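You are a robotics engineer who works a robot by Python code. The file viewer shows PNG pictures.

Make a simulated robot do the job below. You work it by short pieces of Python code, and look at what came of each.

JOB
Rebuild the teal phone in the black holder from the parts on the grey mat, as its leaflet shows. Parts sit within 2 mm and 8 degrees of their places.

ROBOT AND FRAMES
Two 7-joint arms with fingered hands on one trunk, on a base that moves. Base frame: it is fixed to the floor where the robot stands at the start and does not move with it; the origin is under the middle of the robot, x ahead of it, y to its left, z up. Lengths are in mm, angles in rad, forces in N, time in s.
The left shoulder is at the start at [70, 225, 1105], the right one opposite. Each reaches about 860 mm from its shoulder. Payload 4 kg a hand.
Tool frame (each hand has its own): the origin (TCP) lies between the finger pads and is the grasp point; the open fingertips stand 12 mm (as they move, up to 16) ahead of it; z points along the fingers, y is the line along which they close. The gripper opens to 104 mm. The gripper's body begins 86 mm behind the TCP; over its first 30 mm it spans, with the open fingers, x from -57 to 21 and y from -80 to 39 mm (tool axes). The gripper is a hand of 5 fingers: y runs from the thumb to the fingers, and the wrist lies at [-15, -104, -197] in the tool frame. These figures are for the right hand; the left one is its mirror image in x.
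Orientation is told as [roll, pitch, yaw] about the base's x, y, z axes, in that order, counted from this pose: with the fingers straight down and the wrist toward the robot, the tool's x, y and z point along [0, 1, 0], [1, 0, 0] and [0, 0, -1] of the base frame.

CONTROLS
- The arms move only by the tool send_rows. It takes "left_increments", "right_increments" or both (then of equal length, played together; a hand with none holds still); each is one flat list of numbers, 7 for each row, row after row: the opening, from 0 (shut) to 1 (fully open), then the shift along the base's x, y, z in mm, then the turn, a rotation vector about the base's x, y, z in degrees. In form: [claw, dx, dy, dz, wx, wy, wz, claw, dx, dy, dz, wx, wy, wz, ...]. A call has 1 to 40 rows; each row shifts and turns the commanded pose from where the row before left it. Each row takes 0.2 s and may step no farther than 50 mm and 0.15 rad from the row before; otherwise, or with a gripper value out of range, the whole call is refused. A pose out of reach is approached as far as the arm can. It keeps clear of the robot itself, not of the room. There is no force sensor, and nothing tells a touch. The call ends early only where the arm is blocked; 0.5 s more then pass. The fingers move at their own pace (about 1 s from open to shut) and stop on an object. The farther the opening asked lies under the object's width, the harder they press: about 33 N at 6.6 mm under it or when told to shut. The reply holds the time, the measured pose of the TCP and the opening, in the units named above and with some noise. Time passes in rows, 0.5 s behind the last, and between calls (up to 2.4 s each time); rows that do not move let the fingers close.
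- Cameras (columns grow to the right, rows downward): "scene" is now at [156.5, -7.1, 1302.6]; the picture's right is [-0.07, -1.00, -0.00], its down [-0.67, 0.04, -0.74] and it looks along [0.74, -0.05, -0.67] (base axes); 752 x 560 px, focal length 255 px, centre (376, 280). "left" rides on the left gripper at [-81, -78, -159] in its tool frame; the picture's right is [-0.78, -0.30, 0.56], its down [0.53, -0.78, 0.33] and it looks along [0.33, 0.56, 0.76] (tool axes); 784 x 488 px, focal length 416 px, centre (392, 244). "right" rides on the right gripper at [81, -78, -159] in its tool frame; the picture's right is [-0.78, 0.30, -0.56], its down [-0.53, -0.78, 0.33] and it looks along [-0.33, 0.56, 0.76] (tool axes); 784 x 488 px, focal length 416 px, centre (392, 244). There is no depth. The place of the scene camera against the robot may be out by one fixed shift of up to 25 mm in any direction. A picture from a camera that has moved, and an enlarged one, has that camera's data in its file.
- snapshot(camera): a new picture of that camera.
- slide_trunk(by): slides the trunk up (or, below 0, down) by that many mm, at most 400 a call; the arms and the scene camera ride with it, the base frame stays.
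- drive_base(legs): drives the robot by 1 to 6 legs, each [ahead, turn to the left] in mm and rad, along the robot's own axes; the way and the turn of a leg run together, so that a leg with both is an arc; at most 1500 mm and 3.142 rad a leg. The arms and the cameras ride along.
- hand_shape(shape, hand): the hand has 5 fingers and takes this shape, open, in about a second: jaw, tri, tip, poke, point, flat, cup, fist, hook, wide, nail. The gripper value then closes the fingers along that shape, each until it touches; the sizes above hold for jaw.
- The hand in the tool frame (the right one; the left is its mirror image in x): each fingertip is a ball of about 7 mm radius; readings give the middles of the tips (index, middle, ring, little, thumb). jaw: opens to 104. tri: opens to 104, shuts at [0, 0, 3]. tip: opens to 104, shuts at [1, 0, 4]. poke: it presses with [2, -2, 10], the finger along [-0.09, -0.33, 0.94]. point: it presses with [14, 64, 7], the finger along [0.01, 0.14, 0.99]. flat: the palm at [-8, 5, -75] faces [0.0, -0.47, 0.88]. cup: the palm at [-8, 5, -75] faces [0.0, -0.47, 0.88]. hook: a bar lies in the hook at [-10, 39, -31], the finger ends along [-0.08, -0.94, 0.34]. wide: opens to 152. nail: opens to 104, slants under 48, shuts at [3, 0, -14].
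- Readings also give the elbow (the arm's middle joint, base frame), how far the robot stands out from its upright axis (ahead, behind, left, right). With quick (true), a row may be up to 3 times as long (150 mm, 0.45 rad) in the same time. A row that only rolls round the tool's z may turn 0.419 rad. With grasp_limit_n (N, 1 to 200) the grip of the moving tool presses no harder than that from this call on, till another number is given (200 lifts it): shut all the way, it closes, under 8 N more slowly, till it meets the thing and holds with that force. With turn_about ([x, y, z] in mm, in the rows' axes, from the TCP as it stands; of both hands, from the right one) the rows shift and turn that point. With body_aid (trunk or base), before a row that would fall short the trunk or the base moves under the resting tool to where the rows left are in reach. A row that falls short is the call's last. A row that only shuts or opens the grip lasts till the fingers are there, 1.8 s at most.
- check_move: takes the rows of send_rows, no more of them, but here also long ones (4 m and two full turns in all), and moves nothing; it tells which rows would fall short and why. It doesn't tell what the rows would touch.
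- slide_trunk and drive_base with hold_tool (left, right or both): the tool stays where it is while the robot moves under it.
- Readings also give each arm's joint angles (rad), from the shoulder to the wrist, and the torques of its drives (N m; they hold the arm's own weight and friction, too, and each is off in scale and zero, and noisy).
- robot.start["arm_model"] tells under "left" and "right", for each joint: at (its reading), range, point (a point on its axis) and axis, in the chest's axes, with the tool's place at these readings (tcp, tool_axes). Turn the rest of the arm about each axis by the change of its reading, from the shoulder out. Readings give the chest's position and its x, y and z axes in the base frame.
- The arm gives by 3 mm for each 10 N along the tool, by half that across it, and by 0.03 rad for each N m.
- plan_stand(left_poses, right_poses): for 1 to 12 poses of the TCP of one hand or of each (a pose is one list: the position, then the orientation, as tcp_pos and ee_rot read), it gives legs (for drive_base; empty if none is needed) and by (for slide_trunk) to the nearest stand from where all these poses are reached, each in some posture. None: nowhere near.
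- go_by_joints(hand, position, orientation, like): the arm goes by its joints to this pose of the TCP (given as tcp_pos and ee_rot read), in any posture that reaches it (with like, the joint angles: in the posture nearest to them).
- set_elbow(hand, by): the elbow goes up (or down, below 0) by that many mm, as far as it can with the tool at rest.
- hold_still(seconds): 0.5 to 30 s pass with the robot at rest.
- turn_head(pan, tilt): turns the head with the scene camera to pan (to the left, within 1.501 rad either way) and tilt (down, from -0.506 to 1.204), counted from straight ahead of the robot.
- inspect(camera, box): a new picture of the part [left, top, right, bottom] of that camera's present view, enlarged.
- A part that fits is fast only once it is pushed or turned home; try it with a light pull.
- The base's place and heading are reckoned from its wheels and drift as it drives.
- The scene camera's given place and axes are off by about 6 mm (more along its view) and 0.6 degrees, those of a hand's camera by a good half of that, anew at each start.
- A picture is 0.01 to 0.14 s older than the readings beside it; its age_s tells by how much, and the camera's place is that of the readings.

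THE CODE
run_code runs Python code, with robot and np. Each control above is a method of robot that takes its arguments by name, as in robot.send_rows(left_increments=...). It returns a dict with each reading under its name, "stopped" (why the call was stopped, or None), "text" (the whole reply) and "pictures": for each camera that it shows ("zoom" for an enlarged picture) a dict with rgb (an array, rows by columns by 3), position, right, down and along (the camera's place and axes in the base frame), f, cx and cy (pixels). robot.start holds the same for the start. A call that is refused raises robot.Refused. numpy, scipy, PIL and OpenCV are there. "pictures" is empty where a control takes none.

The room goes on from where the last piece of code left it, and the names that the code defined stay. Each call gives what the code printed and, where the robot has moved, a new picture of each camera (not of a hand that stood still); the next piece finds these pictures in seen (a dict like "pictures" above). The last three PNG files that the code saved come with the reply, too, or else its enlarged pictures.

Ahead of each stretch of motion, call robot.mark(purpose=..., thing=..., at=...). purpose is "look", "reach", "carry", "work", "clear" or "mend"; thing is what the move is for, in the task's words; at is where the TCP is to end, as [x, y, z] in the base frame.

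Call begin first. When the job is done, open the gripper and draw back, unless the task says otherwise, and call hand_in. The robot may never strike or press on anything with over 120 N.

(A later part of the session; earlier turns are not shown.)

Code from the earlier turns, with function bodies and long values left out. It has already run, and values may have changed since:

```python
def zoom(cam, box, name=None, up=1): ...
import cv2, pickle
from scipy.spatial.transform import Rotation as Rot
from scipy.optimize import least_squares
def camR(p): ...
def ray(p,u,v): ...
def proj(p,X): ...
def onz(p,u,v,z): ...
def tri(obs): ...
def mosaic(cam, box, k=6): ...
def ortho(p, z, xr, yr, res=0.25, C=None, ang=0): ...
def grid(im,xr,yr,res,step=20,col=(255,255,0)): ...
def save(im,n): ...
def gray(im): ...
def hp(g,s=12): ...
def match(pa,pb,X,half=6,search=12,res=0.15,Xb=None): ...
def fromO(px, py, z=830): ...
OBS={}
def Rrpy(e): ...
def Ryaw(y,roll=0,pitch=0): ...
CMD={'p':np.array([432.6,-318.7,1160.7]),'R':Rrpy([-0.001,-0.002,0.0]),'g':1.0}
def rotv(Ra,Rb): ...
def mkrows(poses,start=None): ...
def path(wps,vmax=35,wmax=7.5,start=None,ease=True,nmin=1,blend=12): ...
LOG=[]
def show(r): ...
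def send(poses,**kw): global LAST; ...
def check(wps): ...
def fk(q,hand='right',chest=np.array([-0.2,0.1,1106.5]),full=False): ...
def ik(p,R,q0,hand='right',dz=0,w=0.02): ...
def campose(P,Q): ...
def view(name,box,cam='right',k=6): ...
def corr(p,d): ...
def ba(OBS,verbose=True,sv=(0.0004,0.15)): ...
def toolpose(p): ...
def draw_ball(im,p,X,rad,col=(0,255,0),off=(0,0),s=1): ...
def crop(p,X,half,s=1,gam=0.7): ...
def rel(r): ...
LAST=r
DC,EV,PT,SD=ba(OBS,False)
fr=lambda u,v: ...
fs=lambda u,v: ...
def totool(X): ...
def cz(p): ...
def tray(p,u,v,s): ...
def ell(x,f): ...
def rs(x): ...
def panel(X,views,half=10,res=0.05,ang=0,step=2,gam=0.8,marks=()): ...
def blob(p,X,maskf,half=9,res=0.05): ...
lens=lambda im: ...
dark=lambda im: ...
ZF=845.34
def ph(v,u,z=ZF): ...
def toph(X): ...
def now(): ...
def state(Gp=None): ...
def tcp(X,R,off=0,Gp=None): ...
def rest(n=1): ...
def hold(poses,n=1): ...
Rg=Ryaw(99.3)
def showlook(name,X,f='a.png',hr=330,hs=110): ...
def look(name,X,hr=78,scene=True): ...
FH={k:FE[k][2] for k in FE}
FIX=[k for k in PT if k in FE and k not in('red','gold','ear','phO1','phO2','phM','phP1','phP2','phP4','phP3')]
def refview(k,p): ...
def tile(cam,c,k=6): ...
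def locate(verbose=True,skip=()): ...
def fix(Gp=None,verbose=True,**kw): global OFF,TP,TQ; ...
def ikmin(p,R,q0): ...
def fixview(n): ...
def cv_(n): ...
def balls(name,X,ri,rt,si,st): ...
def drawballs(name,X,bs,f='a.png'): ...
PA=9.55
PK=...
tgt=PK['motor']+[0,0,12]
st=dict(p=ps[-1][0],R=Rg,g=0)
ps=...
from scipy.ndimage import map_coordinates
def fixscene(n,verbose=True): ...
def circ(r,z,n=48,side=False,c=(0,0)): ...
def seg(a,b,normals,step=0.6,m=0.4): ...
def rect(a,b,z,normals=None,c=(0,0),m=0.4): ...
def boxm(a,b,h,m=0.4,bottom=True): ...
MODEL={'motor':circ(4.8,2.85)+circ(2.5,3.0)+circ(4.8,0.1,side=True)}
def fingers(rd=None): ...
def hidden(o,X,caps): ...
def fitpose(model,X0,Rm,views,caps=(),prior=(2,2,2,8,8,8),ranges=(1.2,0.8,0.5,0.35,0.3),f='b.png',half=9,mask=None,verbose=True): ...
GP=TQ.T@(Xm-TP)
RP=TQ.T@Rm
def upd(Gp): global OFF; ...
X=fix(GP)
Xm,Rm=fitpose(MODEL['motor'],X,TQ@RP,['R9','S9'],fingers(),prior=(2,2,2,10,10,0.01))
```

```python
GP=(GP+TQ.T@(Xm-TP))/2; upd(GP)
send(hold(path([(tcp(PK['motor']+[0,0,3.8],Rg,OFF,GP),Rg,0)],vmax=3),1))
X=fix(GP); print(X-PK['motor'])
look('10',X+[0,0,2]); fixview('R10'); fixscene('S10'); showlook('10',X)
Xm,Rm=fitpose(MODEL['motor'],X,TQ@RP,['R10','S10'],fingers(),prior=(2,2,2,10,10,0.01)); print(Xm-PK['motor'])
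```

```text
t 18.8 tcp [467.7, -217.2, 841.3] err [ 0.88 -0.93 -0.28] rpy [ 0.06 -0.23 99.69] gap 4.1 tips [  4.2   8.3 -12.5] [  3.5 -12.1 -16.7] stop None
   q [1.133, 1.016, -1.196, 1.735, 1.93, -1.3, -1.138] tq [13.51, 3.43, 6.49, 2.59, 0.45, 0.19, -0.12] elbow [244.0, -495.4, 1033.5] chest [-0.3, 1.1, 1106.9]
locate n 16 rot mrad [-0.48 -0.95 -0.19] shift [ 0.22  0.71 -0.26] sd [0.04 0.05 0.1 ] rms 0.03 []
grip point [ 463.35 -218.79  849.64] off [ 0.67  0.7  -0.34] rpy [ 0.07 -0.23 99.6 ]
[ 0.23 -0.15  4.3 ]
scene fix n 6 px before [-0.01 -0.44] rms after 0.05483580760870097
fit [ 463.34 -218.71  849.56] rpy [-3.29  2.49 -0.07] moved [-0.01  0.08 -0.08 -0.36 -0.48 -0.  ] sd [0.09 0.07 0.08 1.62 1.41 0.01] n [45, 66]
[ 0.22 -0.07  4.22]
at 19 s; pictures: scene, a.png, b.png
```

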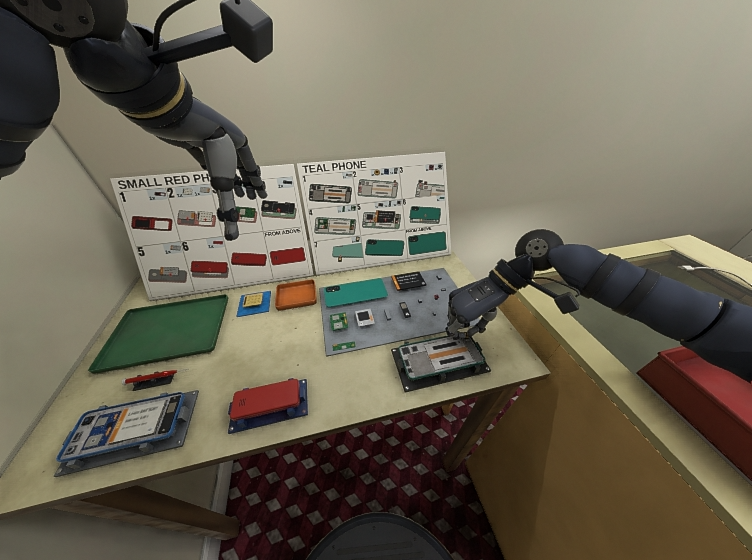

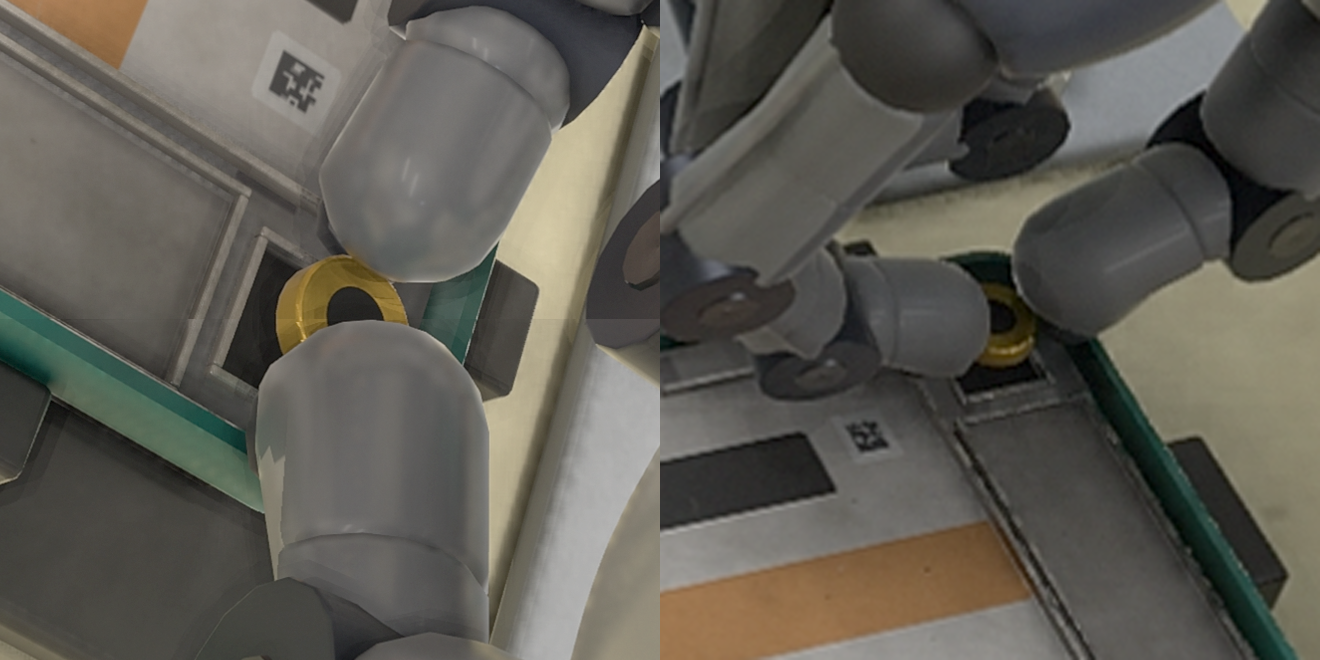

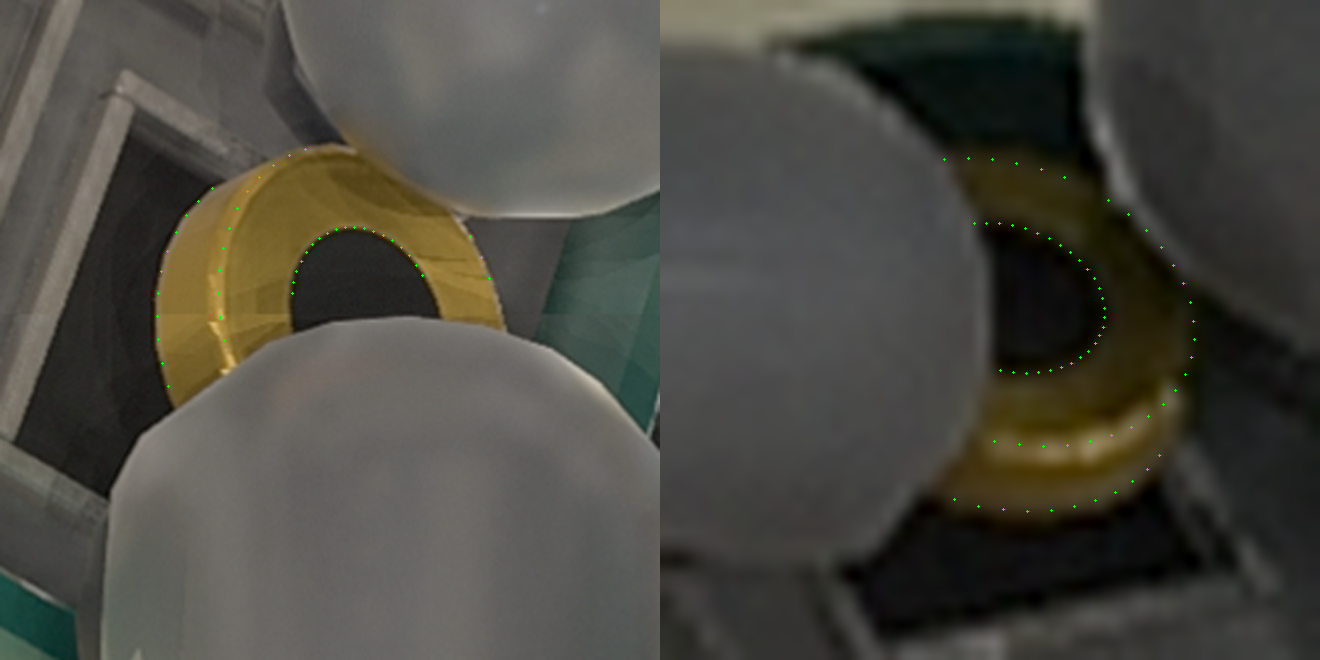

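```python
send([(CMD['p'],CMD['R'],0.0)]*2,grasp_limit_n=1.5)
X=fix(GP); print(X-PK['motor'])
look('11',X+[0,0,2]); fixview('R11'); fixscene('S11'); showlook('11',X)
Xm,Rm=fitpose(MODEL['motor'],X,TQ@RP,['R11','S11'],fingers(),prior=(2,2,2,10,10,0.01)); print(Xm-PK['motor'])
```

```text
t 19.7 tcp [467.7, -217.3, 841.3] err [ 0.88 -1.03 -0.28] rpy [ 0.06 -0.23 99.58] gap 4.1 tips [  3.6   6.9 -13.5] [  3.3 -13.5 -15.3] stop None
   q [1.133, 1.018, -1.196, 1.735, 1.93, -1.3, -1.138] tq [13.92, 3.14, 6.55, 2.38, 0.51, 0.13, -0.15] elbow [244.0, -495.4, 1033.5] chest [-0.3, 1.2, 1106.9]
locate n 15 rot mrad [-0.46 -0.81 -0.24] shift [ 0.22  0.72 -0.27] sd [0.04 0.05 0.09] rms 0.03 []
grip point [ 463.37 -218.89  849.64] off [ 0.69  0.59 -0.35] rpy [ 0.08 -0.24 99.58]
[ 0.25 -0.26  4.3 ]
scene fix n 6 px before [ 0.02 -0.42] rms after 0.05368266482746078
fit [ 462.8  -219.46  849.62] rpy [9.08 4.44 0.71] moved [-0.57 -0.57 -0.02 11.98  1.53 -0.  ] sd [0.08 0.07 0.08 1.61 1.18 0.01] n [55, 67]
[-0.32 -0.83  4.28]
at 20 s; pictures: scene, a.png, b.png
```

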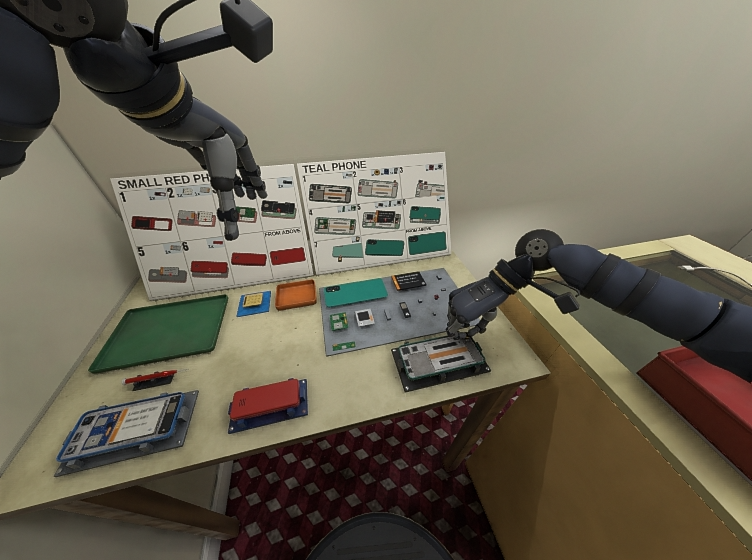

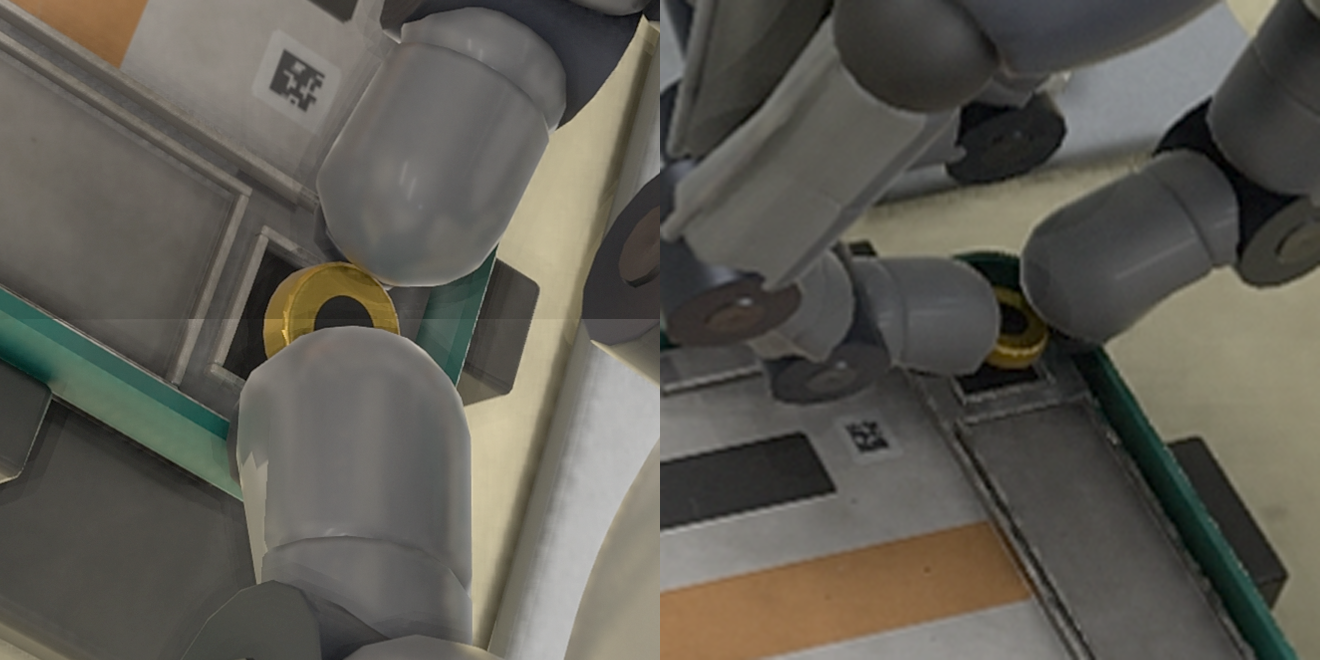

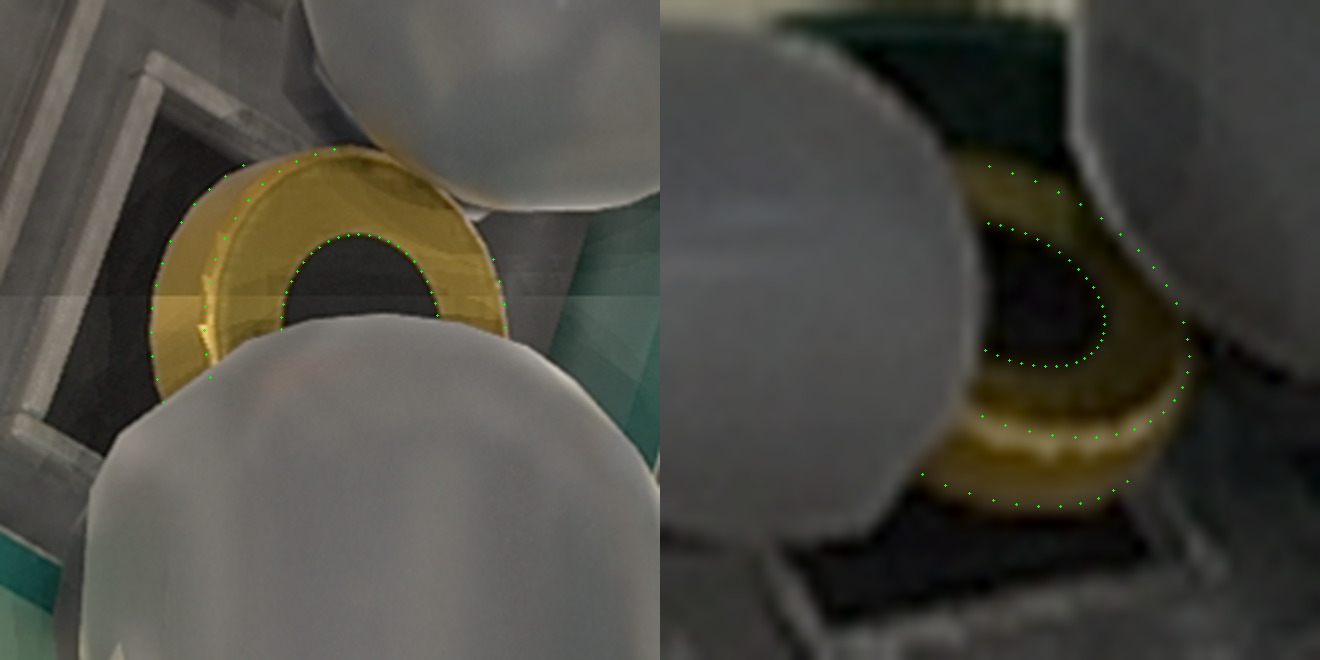

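```python
GP=TQ.T@(Xm+Rm@[0,0,1.5]-TP); RP=TQ.T@Rm; X=upd(GP)
tg=np.r_[PK['motor'][:2]+[0,0.2],X[2]]
send(hold(path([(tcp(tg,Rg,OFF,GP),Rg,0)],vmax=3),1))
X=fix(GP); print(X-PK['motor'])
look('12',X+[0,0,2]); fixview('R12'); fixscene('S12'); showlook('12',X)
Xm,Rm=fitpose(MODEL['motor'],X-TQ@RP@[0,0,1.5],TQ@RP,['R12','S12'],fingers(),prior=(2,2,2,10,10,0.01)); print(Xm+Rm@[0,0,1.5]-PK['motor'])
```

```text
t 20.3 tcp [467.6, -215.4, 842.0] err [ 0.58 -0.4   0.42] rpy [ 0.06 -0.23 99.58] gap 3.4 tips [  4.5   7.9 -12.8] [  3.5 -11.2 -14.8] stop None
   q [1.133, 1.014, -1.197, 1.735, 1.929, -1.3, -1.134] tq [14.12, 2.6, 6.57, 2.27, 0.47, 0.18, -0.07] elbow [245.3, -494.3, 1034.5] chest [-0.3, 1.2, 1106.9]
locate n 14 rot mrad [-0.58 -0.21  0.89] shift [-0.2   1.21  0.81] sd [0.04 0.06 0.11] rms 0.04 []
grip point [ 463.18 -218.39  850.91] off [ 0.76  0.63 -0.54] rpy [ 0.08 -0.23 99.58]
[0.06 0.25 5.57]
scene fix n 6 px before [ 0.03 -0.42] rms after 0.058046065029383635
fit [ 463.27 -218.    849.06] rpy [-1.1   1.34  0.19] moved [  0.21   0.16  -0.37 -10.14  -3.17   0.  ] sd [0.1  0.11 0.09 2.56 1.61 0.01] n [37, 52]
[0.19 0.67 5.22]
at 20 s; pictures: scene, a.png, b.png
```

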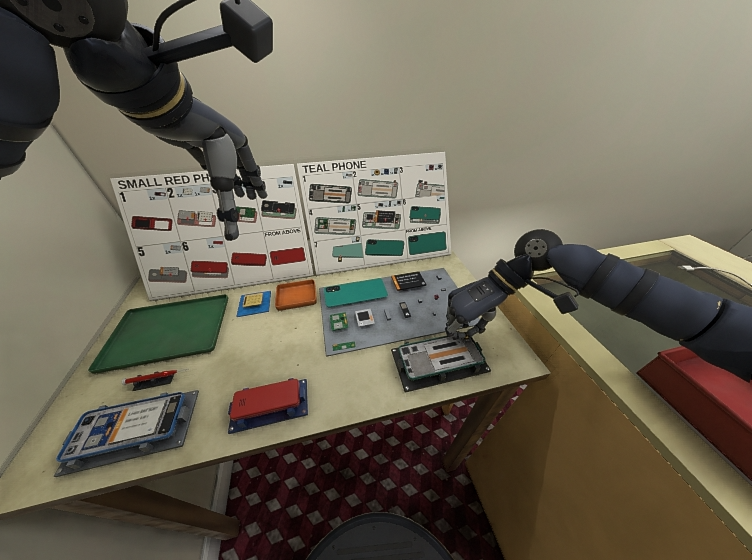

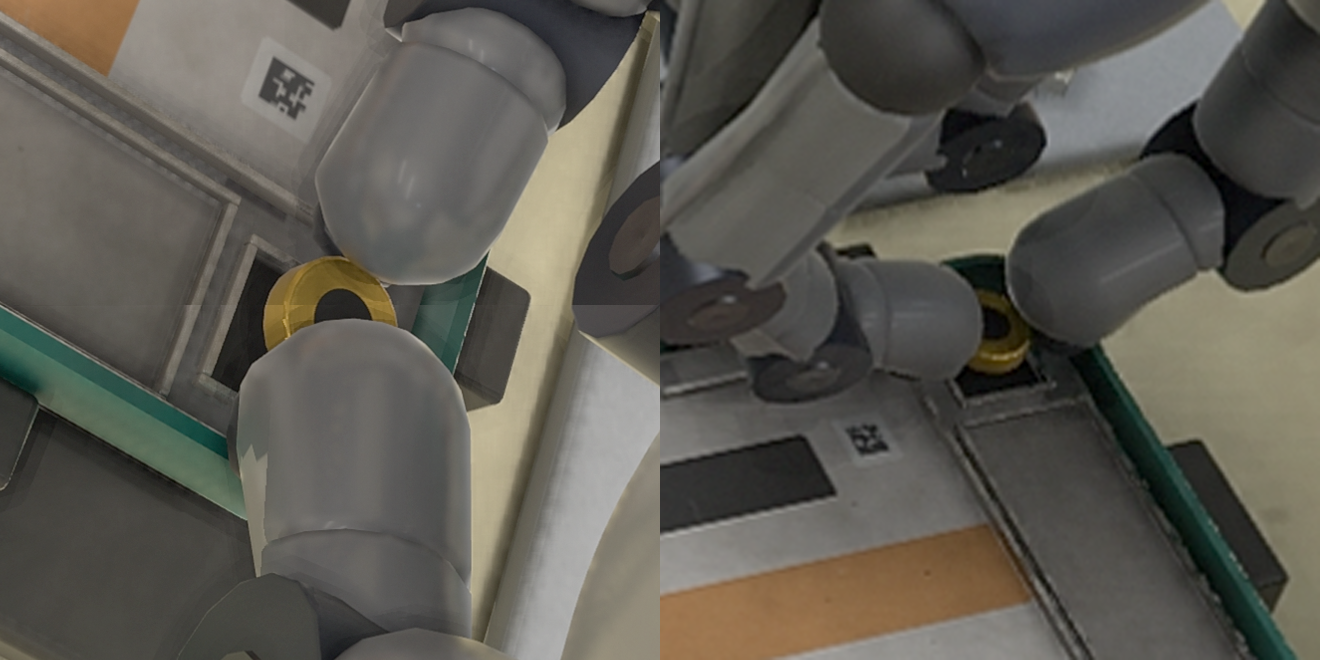

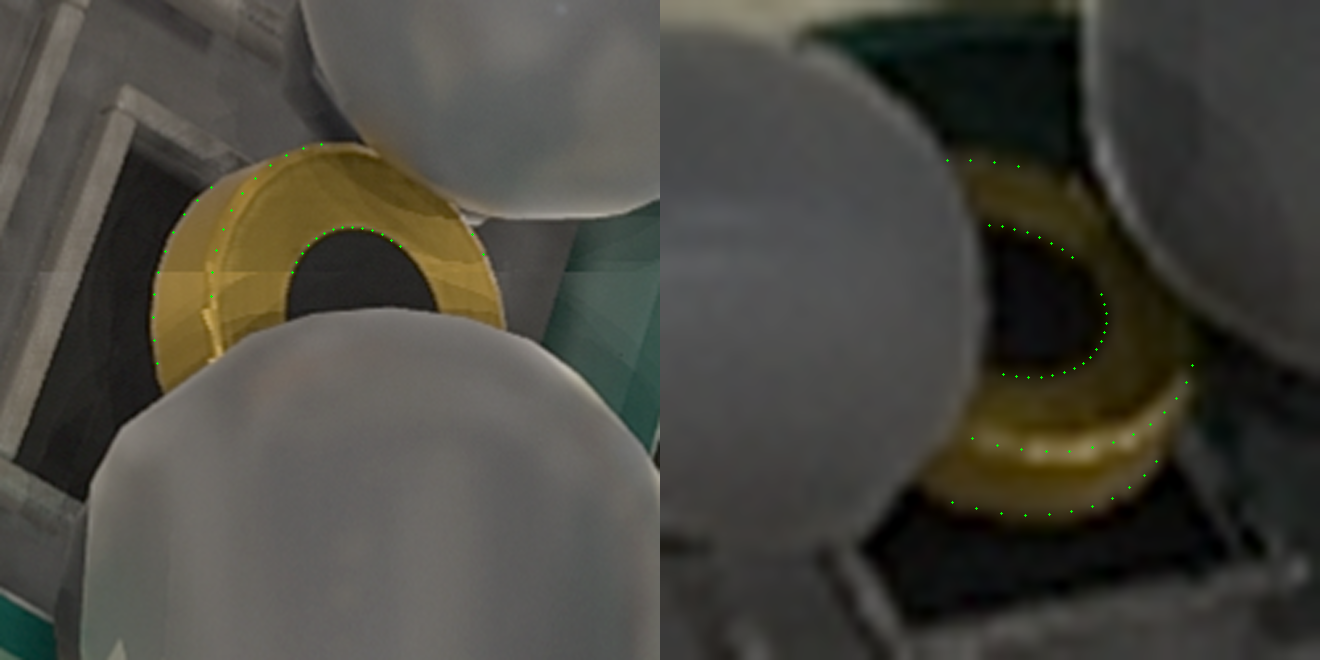

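```python
p=CMD['p']+[-0.15,-0.5,0]
send([(p,Rg,0)]*3+[(p,Rg,11/104)]*2)
X=fix(GP)
look('13',X); fixview('R13'); fixscene('S13'); showlook('13',X)
Xm,Rm=fitpose(MODEL['motor'],PK['motor'],np.eye(3),['R13','S13'],fingers(),prior=(2,2,2,10,10,0.01)); print(Xm-PK['motor'])
```

```text
t 22.0 tcp [467.6, -215.4, 842.0] err [0.73 0.1  0.42] rpy [ 0.06 -0.23 99.69] gap 11.4 tips [  3.2  13.2 -13.7] [  2.1 -14.6 -15.2] stop None
   q [1.133, 1.014, -1.197, 1.735, 1.929, -1.3, -1.134] tq [13.84, 3.12, 6.41, 2.36, 0.52, 0.15, -0.14] elbow [245.3, -494.3, 1034.5] chest [-0.3, 1.1, 1106.9]
locate n 15 rot mrad [-0.71 -0.23  0.84] shift [-0.18  1.23  0.79] sd [0.04 0.05 0.1 ] rms 0.03 []
grip point [ 463.2  -218.32  850.92] off [ 0.93  1.19 -0.53] rpy [ 0.07 -0.23 99.59]
scene fix n 6 px before [ 0.01 -0.43] rms after 0.06242352321893511
fit [ 463.11 -218.36  846.51] rpy [ 0.33 -2.39 -0.01] moved [-0.01  0.28  1.17  0.33 -2.39 -0.  ] sd [0.06 0.05 0.05 0.84 0.94 0.01] n [78, 117]
[-0.01  0.28  1.17]
at 22 s; pictures: scene, right, a.png, b.png
```

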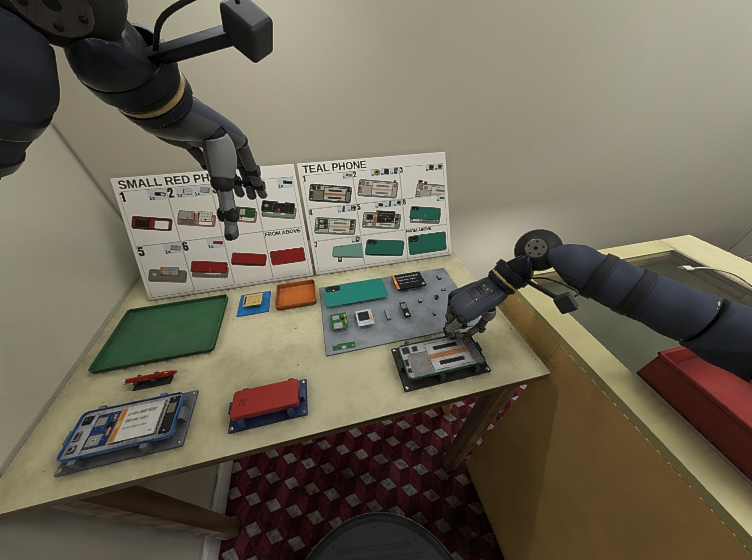

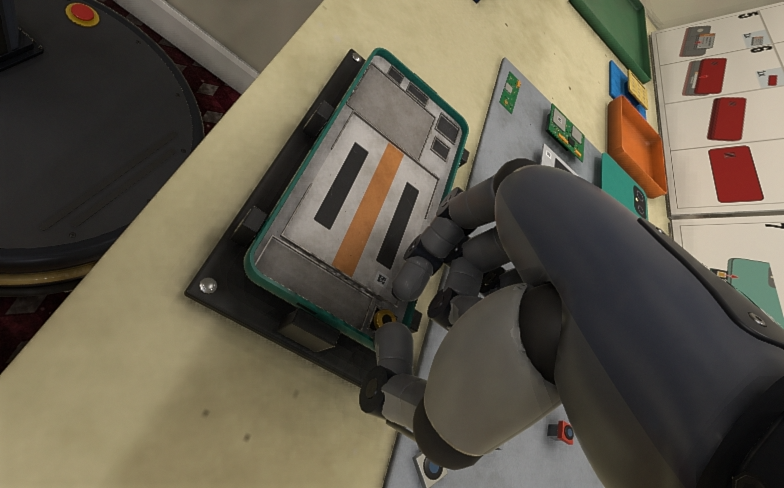

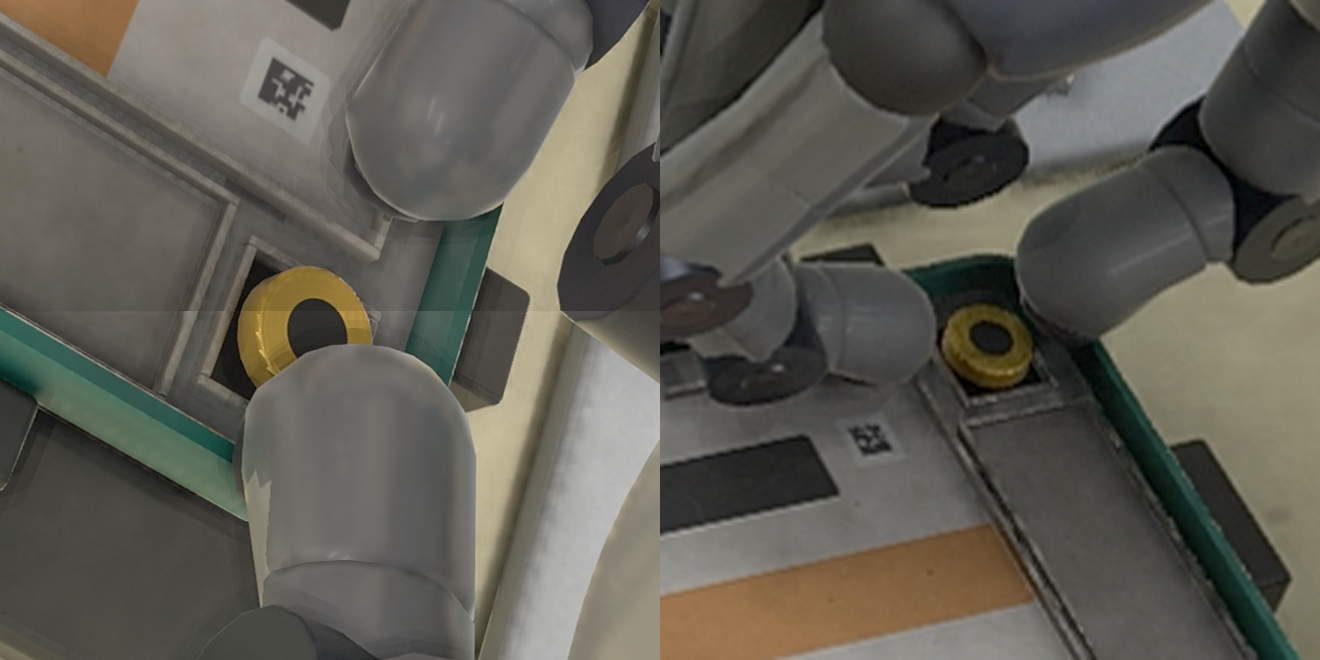

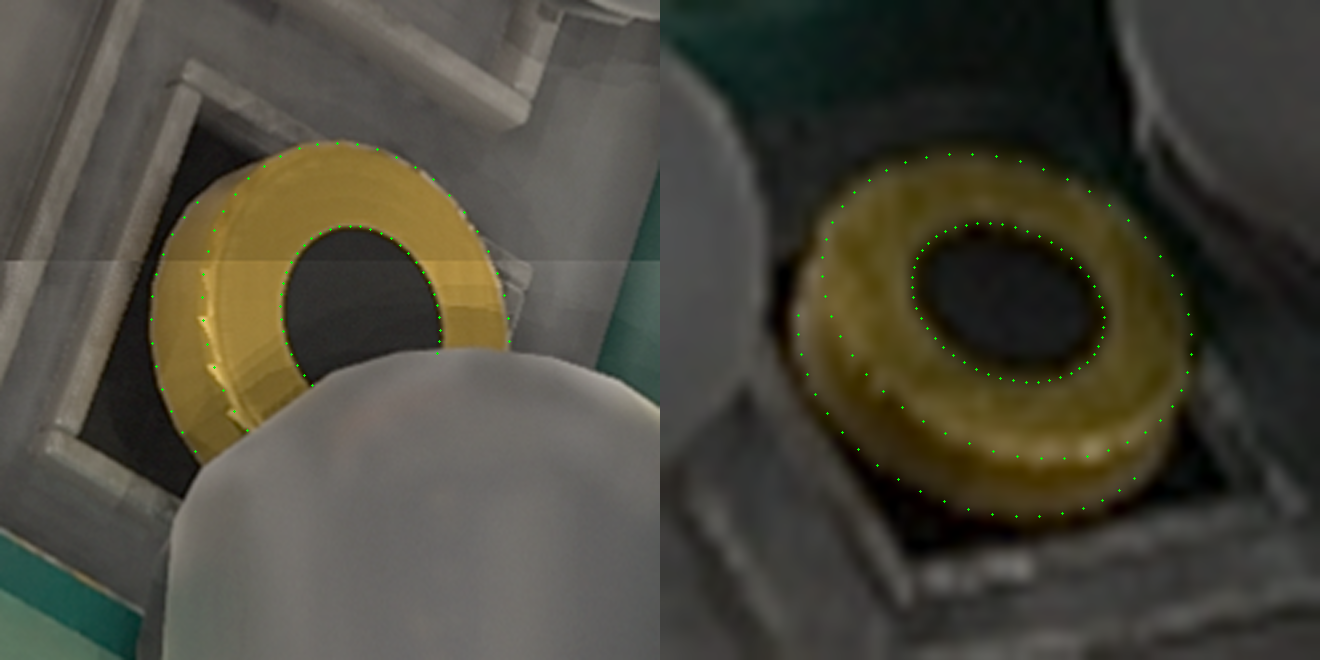

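```python
def idxlow(): return np.array(LAST['right_fingertips'][0])+[0.8,-0.3,-2.0]+[-0.5,-1.0,8.3]
def force(tq0,r=None):
    r=r or LAST; P,Q,pts,ax=fk(r['right_joint angles'],full=True); J=np.cross(ax,P-pts)/1000
    d=np.array(r['right_joint torques'])-tq0; w=1/np.array([.3,.3,.15,.25,.06,.06,.04])
    return np.linalg.lstsq(-J*w[:,None],d*w,rcond=None)[0]
GI=idxlow(); X=upd(GI); print(GI,X)
tq0=np.mean([l[1]['right_joint torques'] for l in LOG[-4:]],0)
top=np.r_[Xm[:2],ZF+3.0]
robot.mark(purpose="work", thing="press the motor home", at=[float(x) for x in tcp(top,Rg,OFF,GI)])
g=11/104
ps=path([(tcp(np.r_[X[:2],ZF+8.5],Rg,OFF,GI),Rg,g),(tcp(np.r_[top[:2],ZF+8.5],Rg,OFF,GI),Rg,g),(tcp(top+[0,0,2],Rg,OFF,GI),Rg,g)],vmax=7,blend=2)
ps+=[(tcp(top+[0,0,z],Rg,OFF,GI),Rg,g) for z in(0.5,-1,-2,-2)]
send(ps,grasp_limit_n=30)
X=fix(GI); print('force',force(tq0))
look('14',top); fixview('R14'); fixscene('S14'); showlook('14',top)
Xm2,Rm2=fitpose(MODEL['motor'],Xm-[0,0,0.5],np.eye(3),['R14','S14'],fingers(),prior=(2,2,2,10,10,0.01)); print(Xm2-PK['motor'])
```

```text
[ 3.5 11.9 -7.4] [ 462.34 -203.13  848.51]
t 24.0 tcp [468.4, -231.5, 840.3] err [ 0.76 -0.77  0.89] rpy [-0.06 -0.29 99.58] gap 11.7 tips [  3.2  13.2 -13.7] [  2.1 -14.6 -15.2] stop None
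   q [1.121, 1.037, -1.185, 1.714, 1.943, -1.316, -1.176] tq [12.67, 3.14, 6.08, 1.87, 0.33, 0.07, -0.19] elbow [242.0, -498.0, 1032.5] chest [-0.5, 1.3, 1106.9]
locate n 14 rot mrad [ 0.29  0.52 -0.22] shift [0.68 1.28 0.5 ] sd [0.04 0.06 0.11] rms 0.03 []
grip point [ 463.2  -218.73  846.79] off [ 0.93  0.83 -0.01] rpy [ 0.08 -0.25 99.58]
force [0.   0.22 1.63]
scene fix n 6 px before [ 0.02 -0.46] rms after 0.055532120016835614
fit [ 463.69 -218.27  843.72] rpy [-7.5   0.98 -0.06] moved [ 0.57  0.09 -2.29 -7.5   0.99 -0.  ] sd [0.17 0.2  0.25 1.71 2.1  0.01] n [38, 18]
[ 0.57  0.36 -1.62]
at 24 s; pictures: scene, right, a.png, b.png
```

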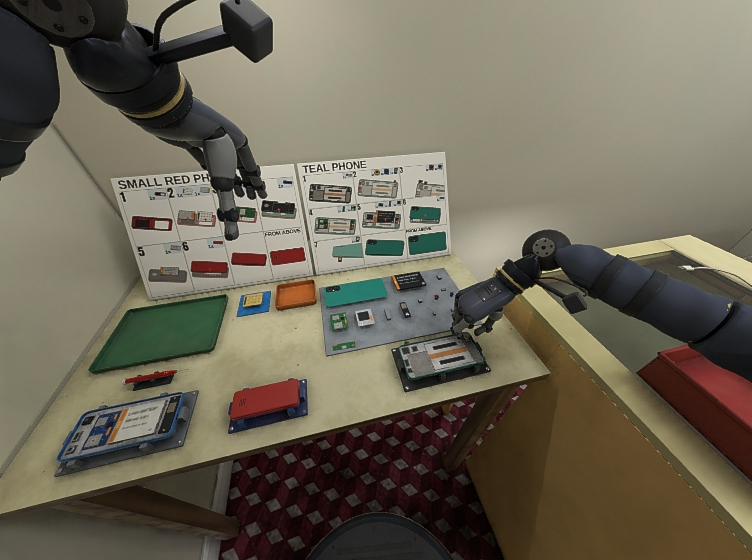

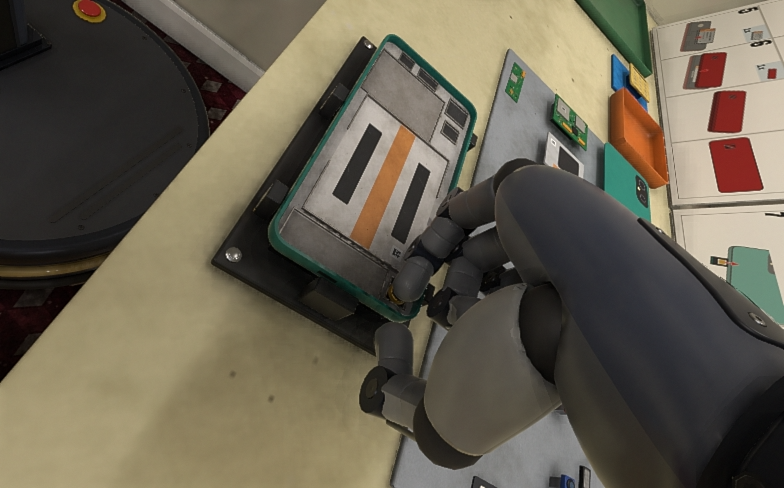

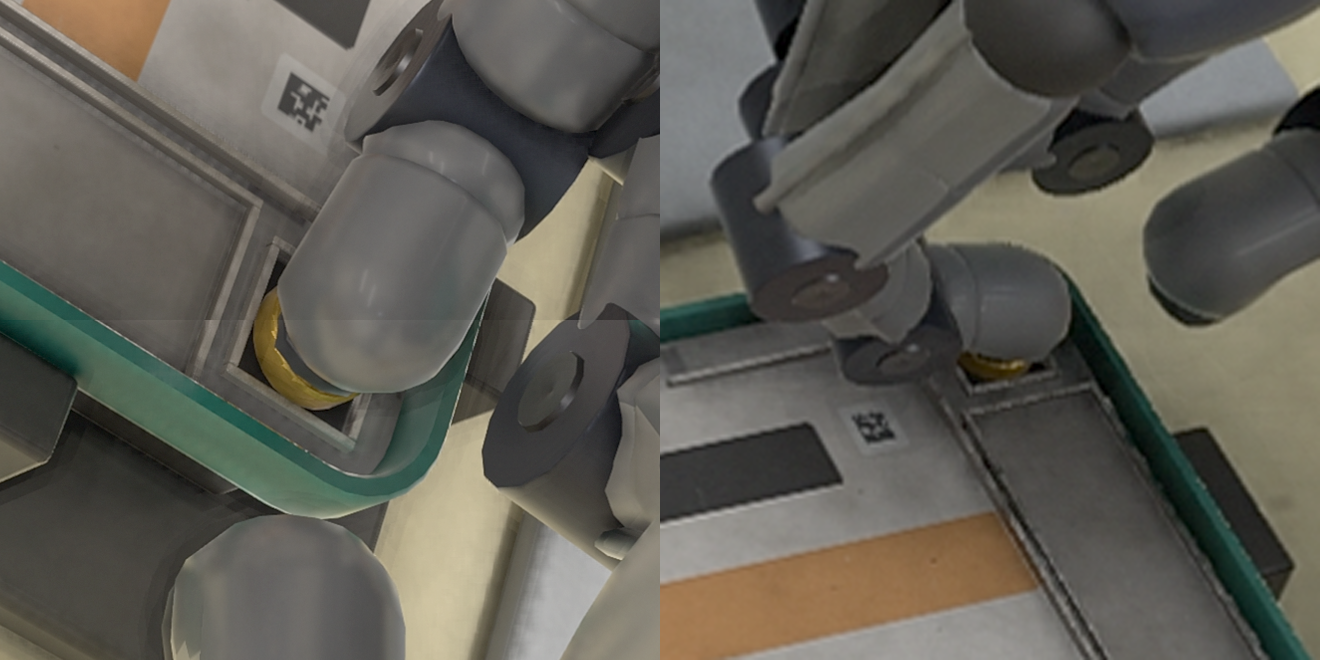

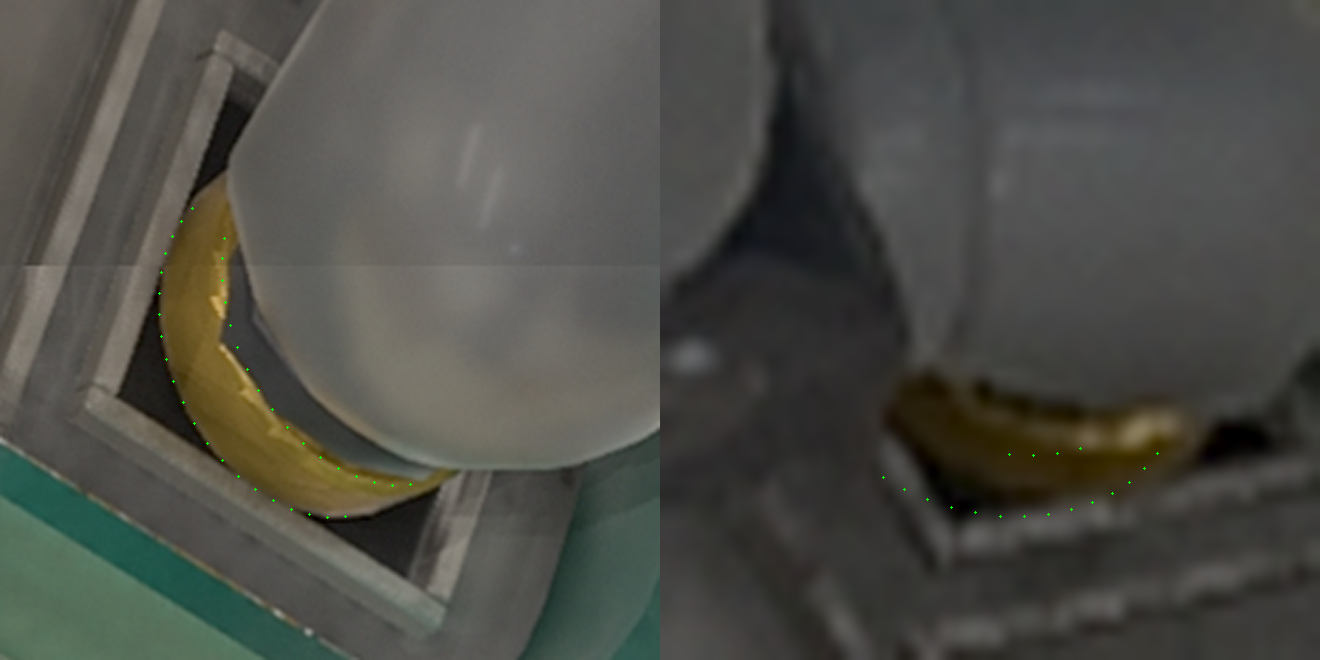

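```python
p=CMD['p'].copy()
send([(p+[0,0,-1],Rg,g),(p+[0,0,-2],Rg,g),(p+[0,0,-2],Rg,g)])
X=fix(GI); print('force',force(tq0))
robot.mark(purpose="clear", thing="gold vibration motor", at=[float(x) for x in p+[6,0,30]])
send(path([(p+[0,0,15],Rg,g),(p+[6,0,30],Rg,14/104)],vmax=15,blend=5))
X=fix(GI)
look('15',top); fixview('R15'); fixscene('S15'); showlook('15',top)
Xm2,Rm2=fitpose(circ(4.8,2.85)+circ(2.5,3.0),Xm-[0,0,0.7],np.eye(3),['R15','S15'],fingers(),prior=(2,2,2,10,10,0.01)); print(Xm2-PK['motor'])
```

```text
t 24.8 tcp [468.8, -231.0, 839.3] err [ 1.16 -0.27  1.89] rpy [-0.06 -0.29 99.58] gap 11.6 tips [  2.9  11.2 -13.7] [  2.1 -14.6 -15.2] stop None
   q [1.119, 1.037, -1.183, 1.712, 1.943, -1.314, -1.18] tq [12.45, 3.17, 5.31, 1.72, 0.1, -0.12, -0.18] elbow [240.1, -503.8, 1031.2] chest [-0.7, 1.5, 1107.0]
locate n 14 rot mrad [-1.18  1.73  0.11] shift [0.07 1.66 0.24] sd [0.04 0.06 0.11] rms 0.03 []
grip point [ 463.29 -218.2   846.32] off [1.03 1.35 1.51] rpy [ 0.01 -0.3  99.56]
force [0.36 0.78 3.24]
t 25.8 tcp [474.3, -230.5, 868.5] err [ 0.66  0.23 -0.91] rpy [ 0.06 -0.29 99.69] gap 13.0 tips [  2.4  13.9 -13.7] [  1.8 -15.1 -14.6] stop None
   q [1.169, 1.026, -1.155, 1.703, 1.963, -1.377, -1.143] tq [14.27, 2.65, 6.5, 2.07, 0.45, 0.08, -0.09] elbow [245.6, -496.1, 1039.7] chest [-0.1, 1.1, 1106.9]
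locate n 13 rot mrad [-1.92 -0.04 -1.39] shift [0.45 2.05 0.05] sd [0.06 0.05 0.13] rms 0.02 []
grip point [ 469.83 -218.76  875.94] off [ 1.57  0.79 -0.87] rpy [ 0.08 -0.28 99.6 ]
scene fix n 8 px before [ 0.12 -0.34] rms after 0.12624951281057095
fit [ 463.24 -218.72  845.33] rpy [ 1.31 -2.49 -0.03] moved [ 0.12 -0.36 -0.47  1.31 -2.49 -0.  ] sd [0.06 0.05 0.05 0.87 0.97 0.01] n [96, 96]
[ 0.12 -0.09 -0.01]
at 26 s; pictures: scene, right, a.png, b.png
```

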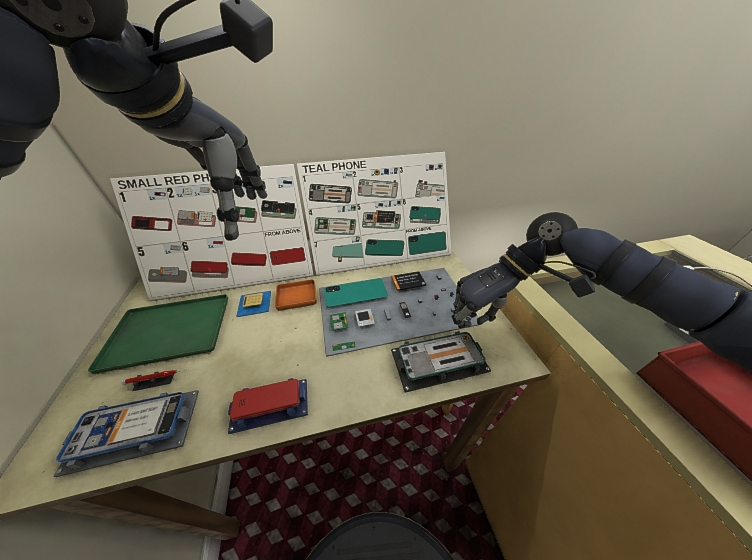

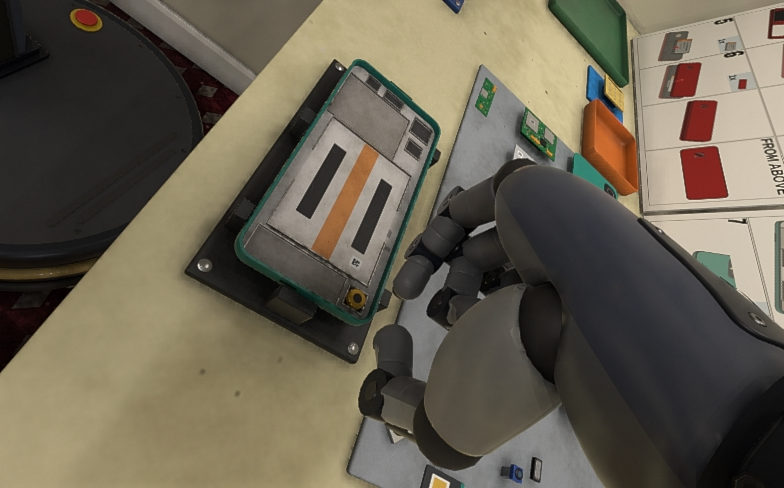

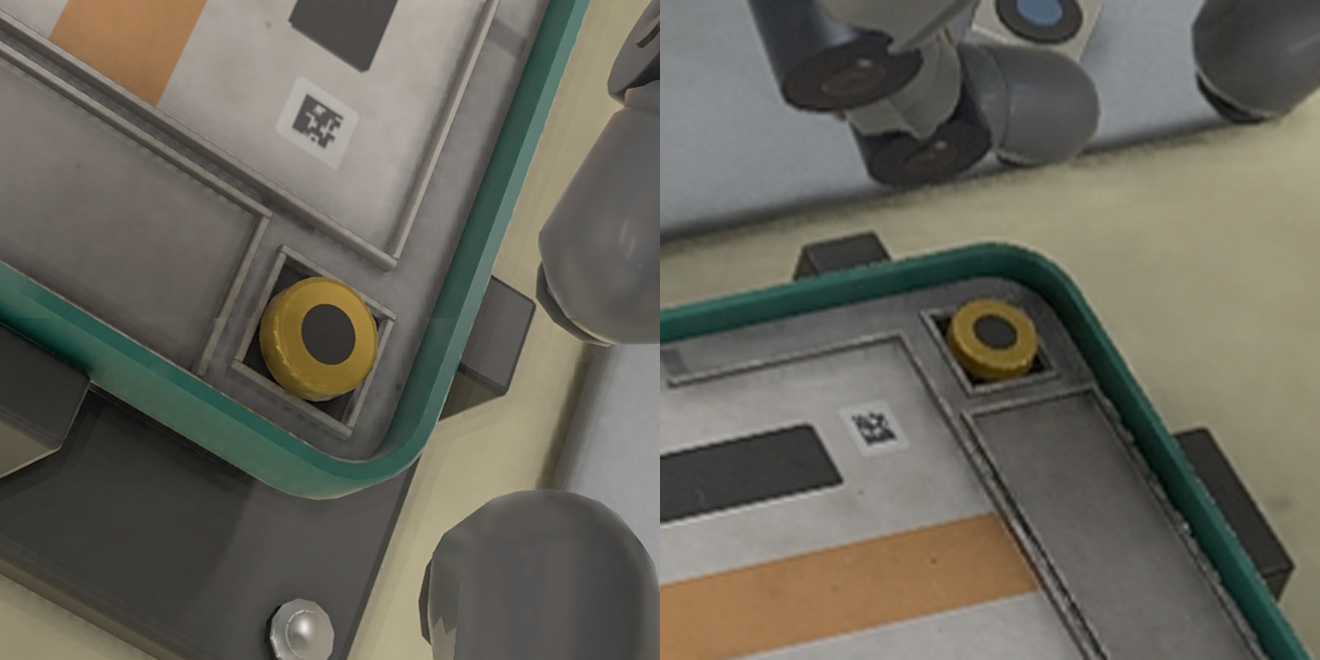

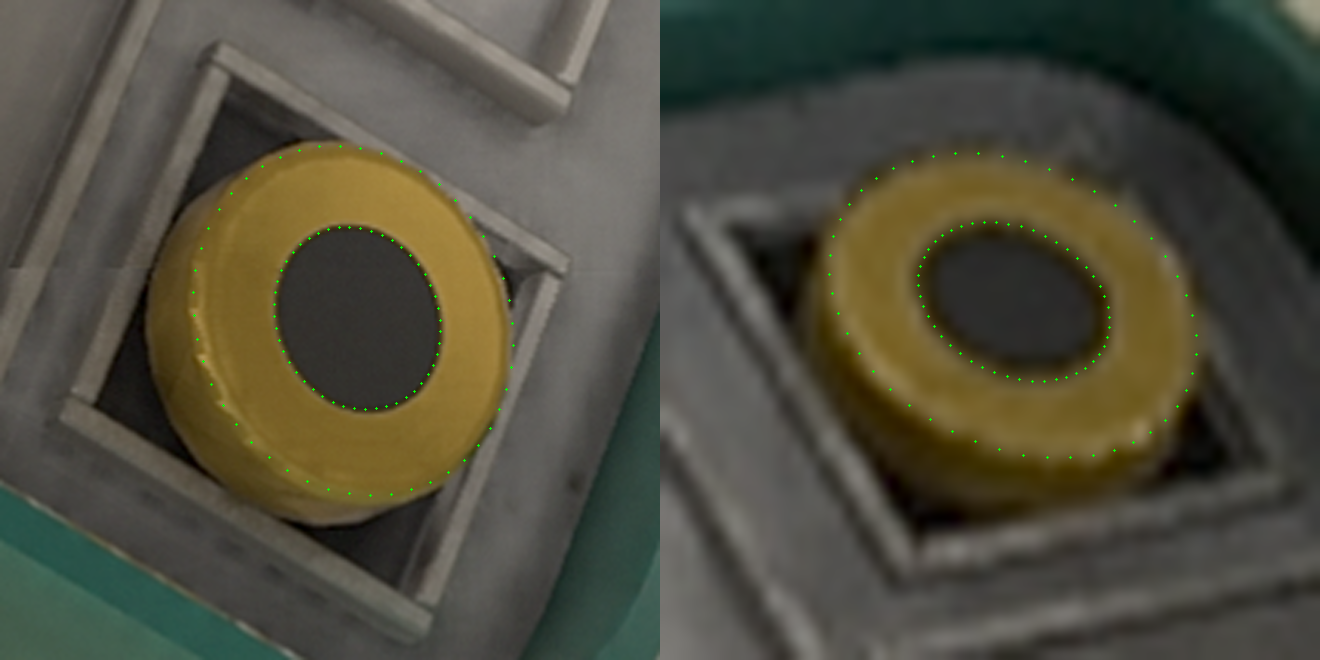

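```python
G=np.array([4.2,-1.8,-9.7])
def cammodel(a,h,rb,rg,hl=1.0): return boxm(a,a,h)+circ(rb,h,32)+circ(rg,h+hl,24)
MODEL['blue']=cammodel(7.8,3.0,3.15,1.62); MODEL['red']=cammodel(9.8,3.3,3.95,2.03); MODEL['silver']=cammodel(12.9,3.5,5.55,2.8)
def Rz(a): return Rot.from_euler('z',a,degrees=True).as_matrix()
POSE={}
POSE['blue']=fitpose(MODEL['blue'],PT['blue_top']-[0,0,4],Rz(9.3),['R0','R1','S0'],prior=(1,1,1,.1,.1,5),f='a.png',half=7)
POSE['red']=fitpose(MODEL['red'],PT['red_top']-[0,0,4.3],Rz(9.3),['R2','R1','S0'],prior=(1,1,1,.1,.1,5),f='b.png',half=8)
POSE['silver']=fitpose(MODEL['silver'],PT['silver_top']-[0,0,4.5],Rz(53.5),['R2','R1','S0'],prior=(1,1,1,.1,.1,5),f='c.png',half=11)
Rb=Ryaw(9.1); BL=POSE['blue'][0]+[0,0,1.6]; off0=np.array([0.5,1.0,-0.6])
robot.mark(purpose="reach", thing="blue camera (step 2)", at=[float(x) for x in tcp(BL,Rb,off0)])
g=13/104
send(hold(path([(tcp(BL+[-10,0,38],Ryaw(14),off0),Ryaw(14),g),(tcp(BL+[0,0,10],Rb,off0),Rb,g)],vmax=30),2),grasp_limit_n=2.5)
X=fix()
```

```text
fit [ 604.79 -233.22  834.9 ] rpy [ 0.01 -0.    9.67] moved [-0.01  0.02 -0.08  0.01 -0.    0.37] sd [0.06 0.02 0.1  0.1  0.1  0.64] n [121, 120, 134]
fit [ 598.04 -191.79  835.03] rpy [0.   0.01 9.17] moved [-0.06 -0.01 -0.    0.    0.01 -0.13] sd [0.05 0.03 0.06 0.1  0.1  0.43] n [152, 147, 150]
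fit [ 524.76 -249.49  826.91] rpy [-2.75 -2.01 53.51] moved [ 0.15  0.07 -0.02 -0.02 -3.41 -0.04] sd [0.05 0.03 0.08 0.1  0.55 0.28] n [161, 168, 158]
t 29.7 tcp [606.2, -238.0, 836.4] err [-0.53  0.08 -1.  ] rpy [-0.06 -0.17  9.  ] gap 13.1 tips [  2.4  13.9 -13.7] [  1.8 -15.1 -14.6] stop None
   q [1.203, 0.92, -1.293, 1.742, 0.937, -1.077, 0.731] tq [15.17, 1.89, 6.99, 2.28, -0.65, 0.45, -0.14] elbow [271.9, -477.9, 1031.4] chest [-0.1, -0.0, 1107.1]
locate n 8 rot mrad [0.85 0.08 0.56] shift [ 0.05 -0.15 -0.92] sd [0.05 0.05 0.09] rms 0.01 []
grip point [ 603.32 -235.16  846.27] off [-0.97 -0.94 -0.83] rpy [ 0.04 -0.06  9.2 ]
at 30 s; pictures: scene, right, a.png, b.png, c.png
```

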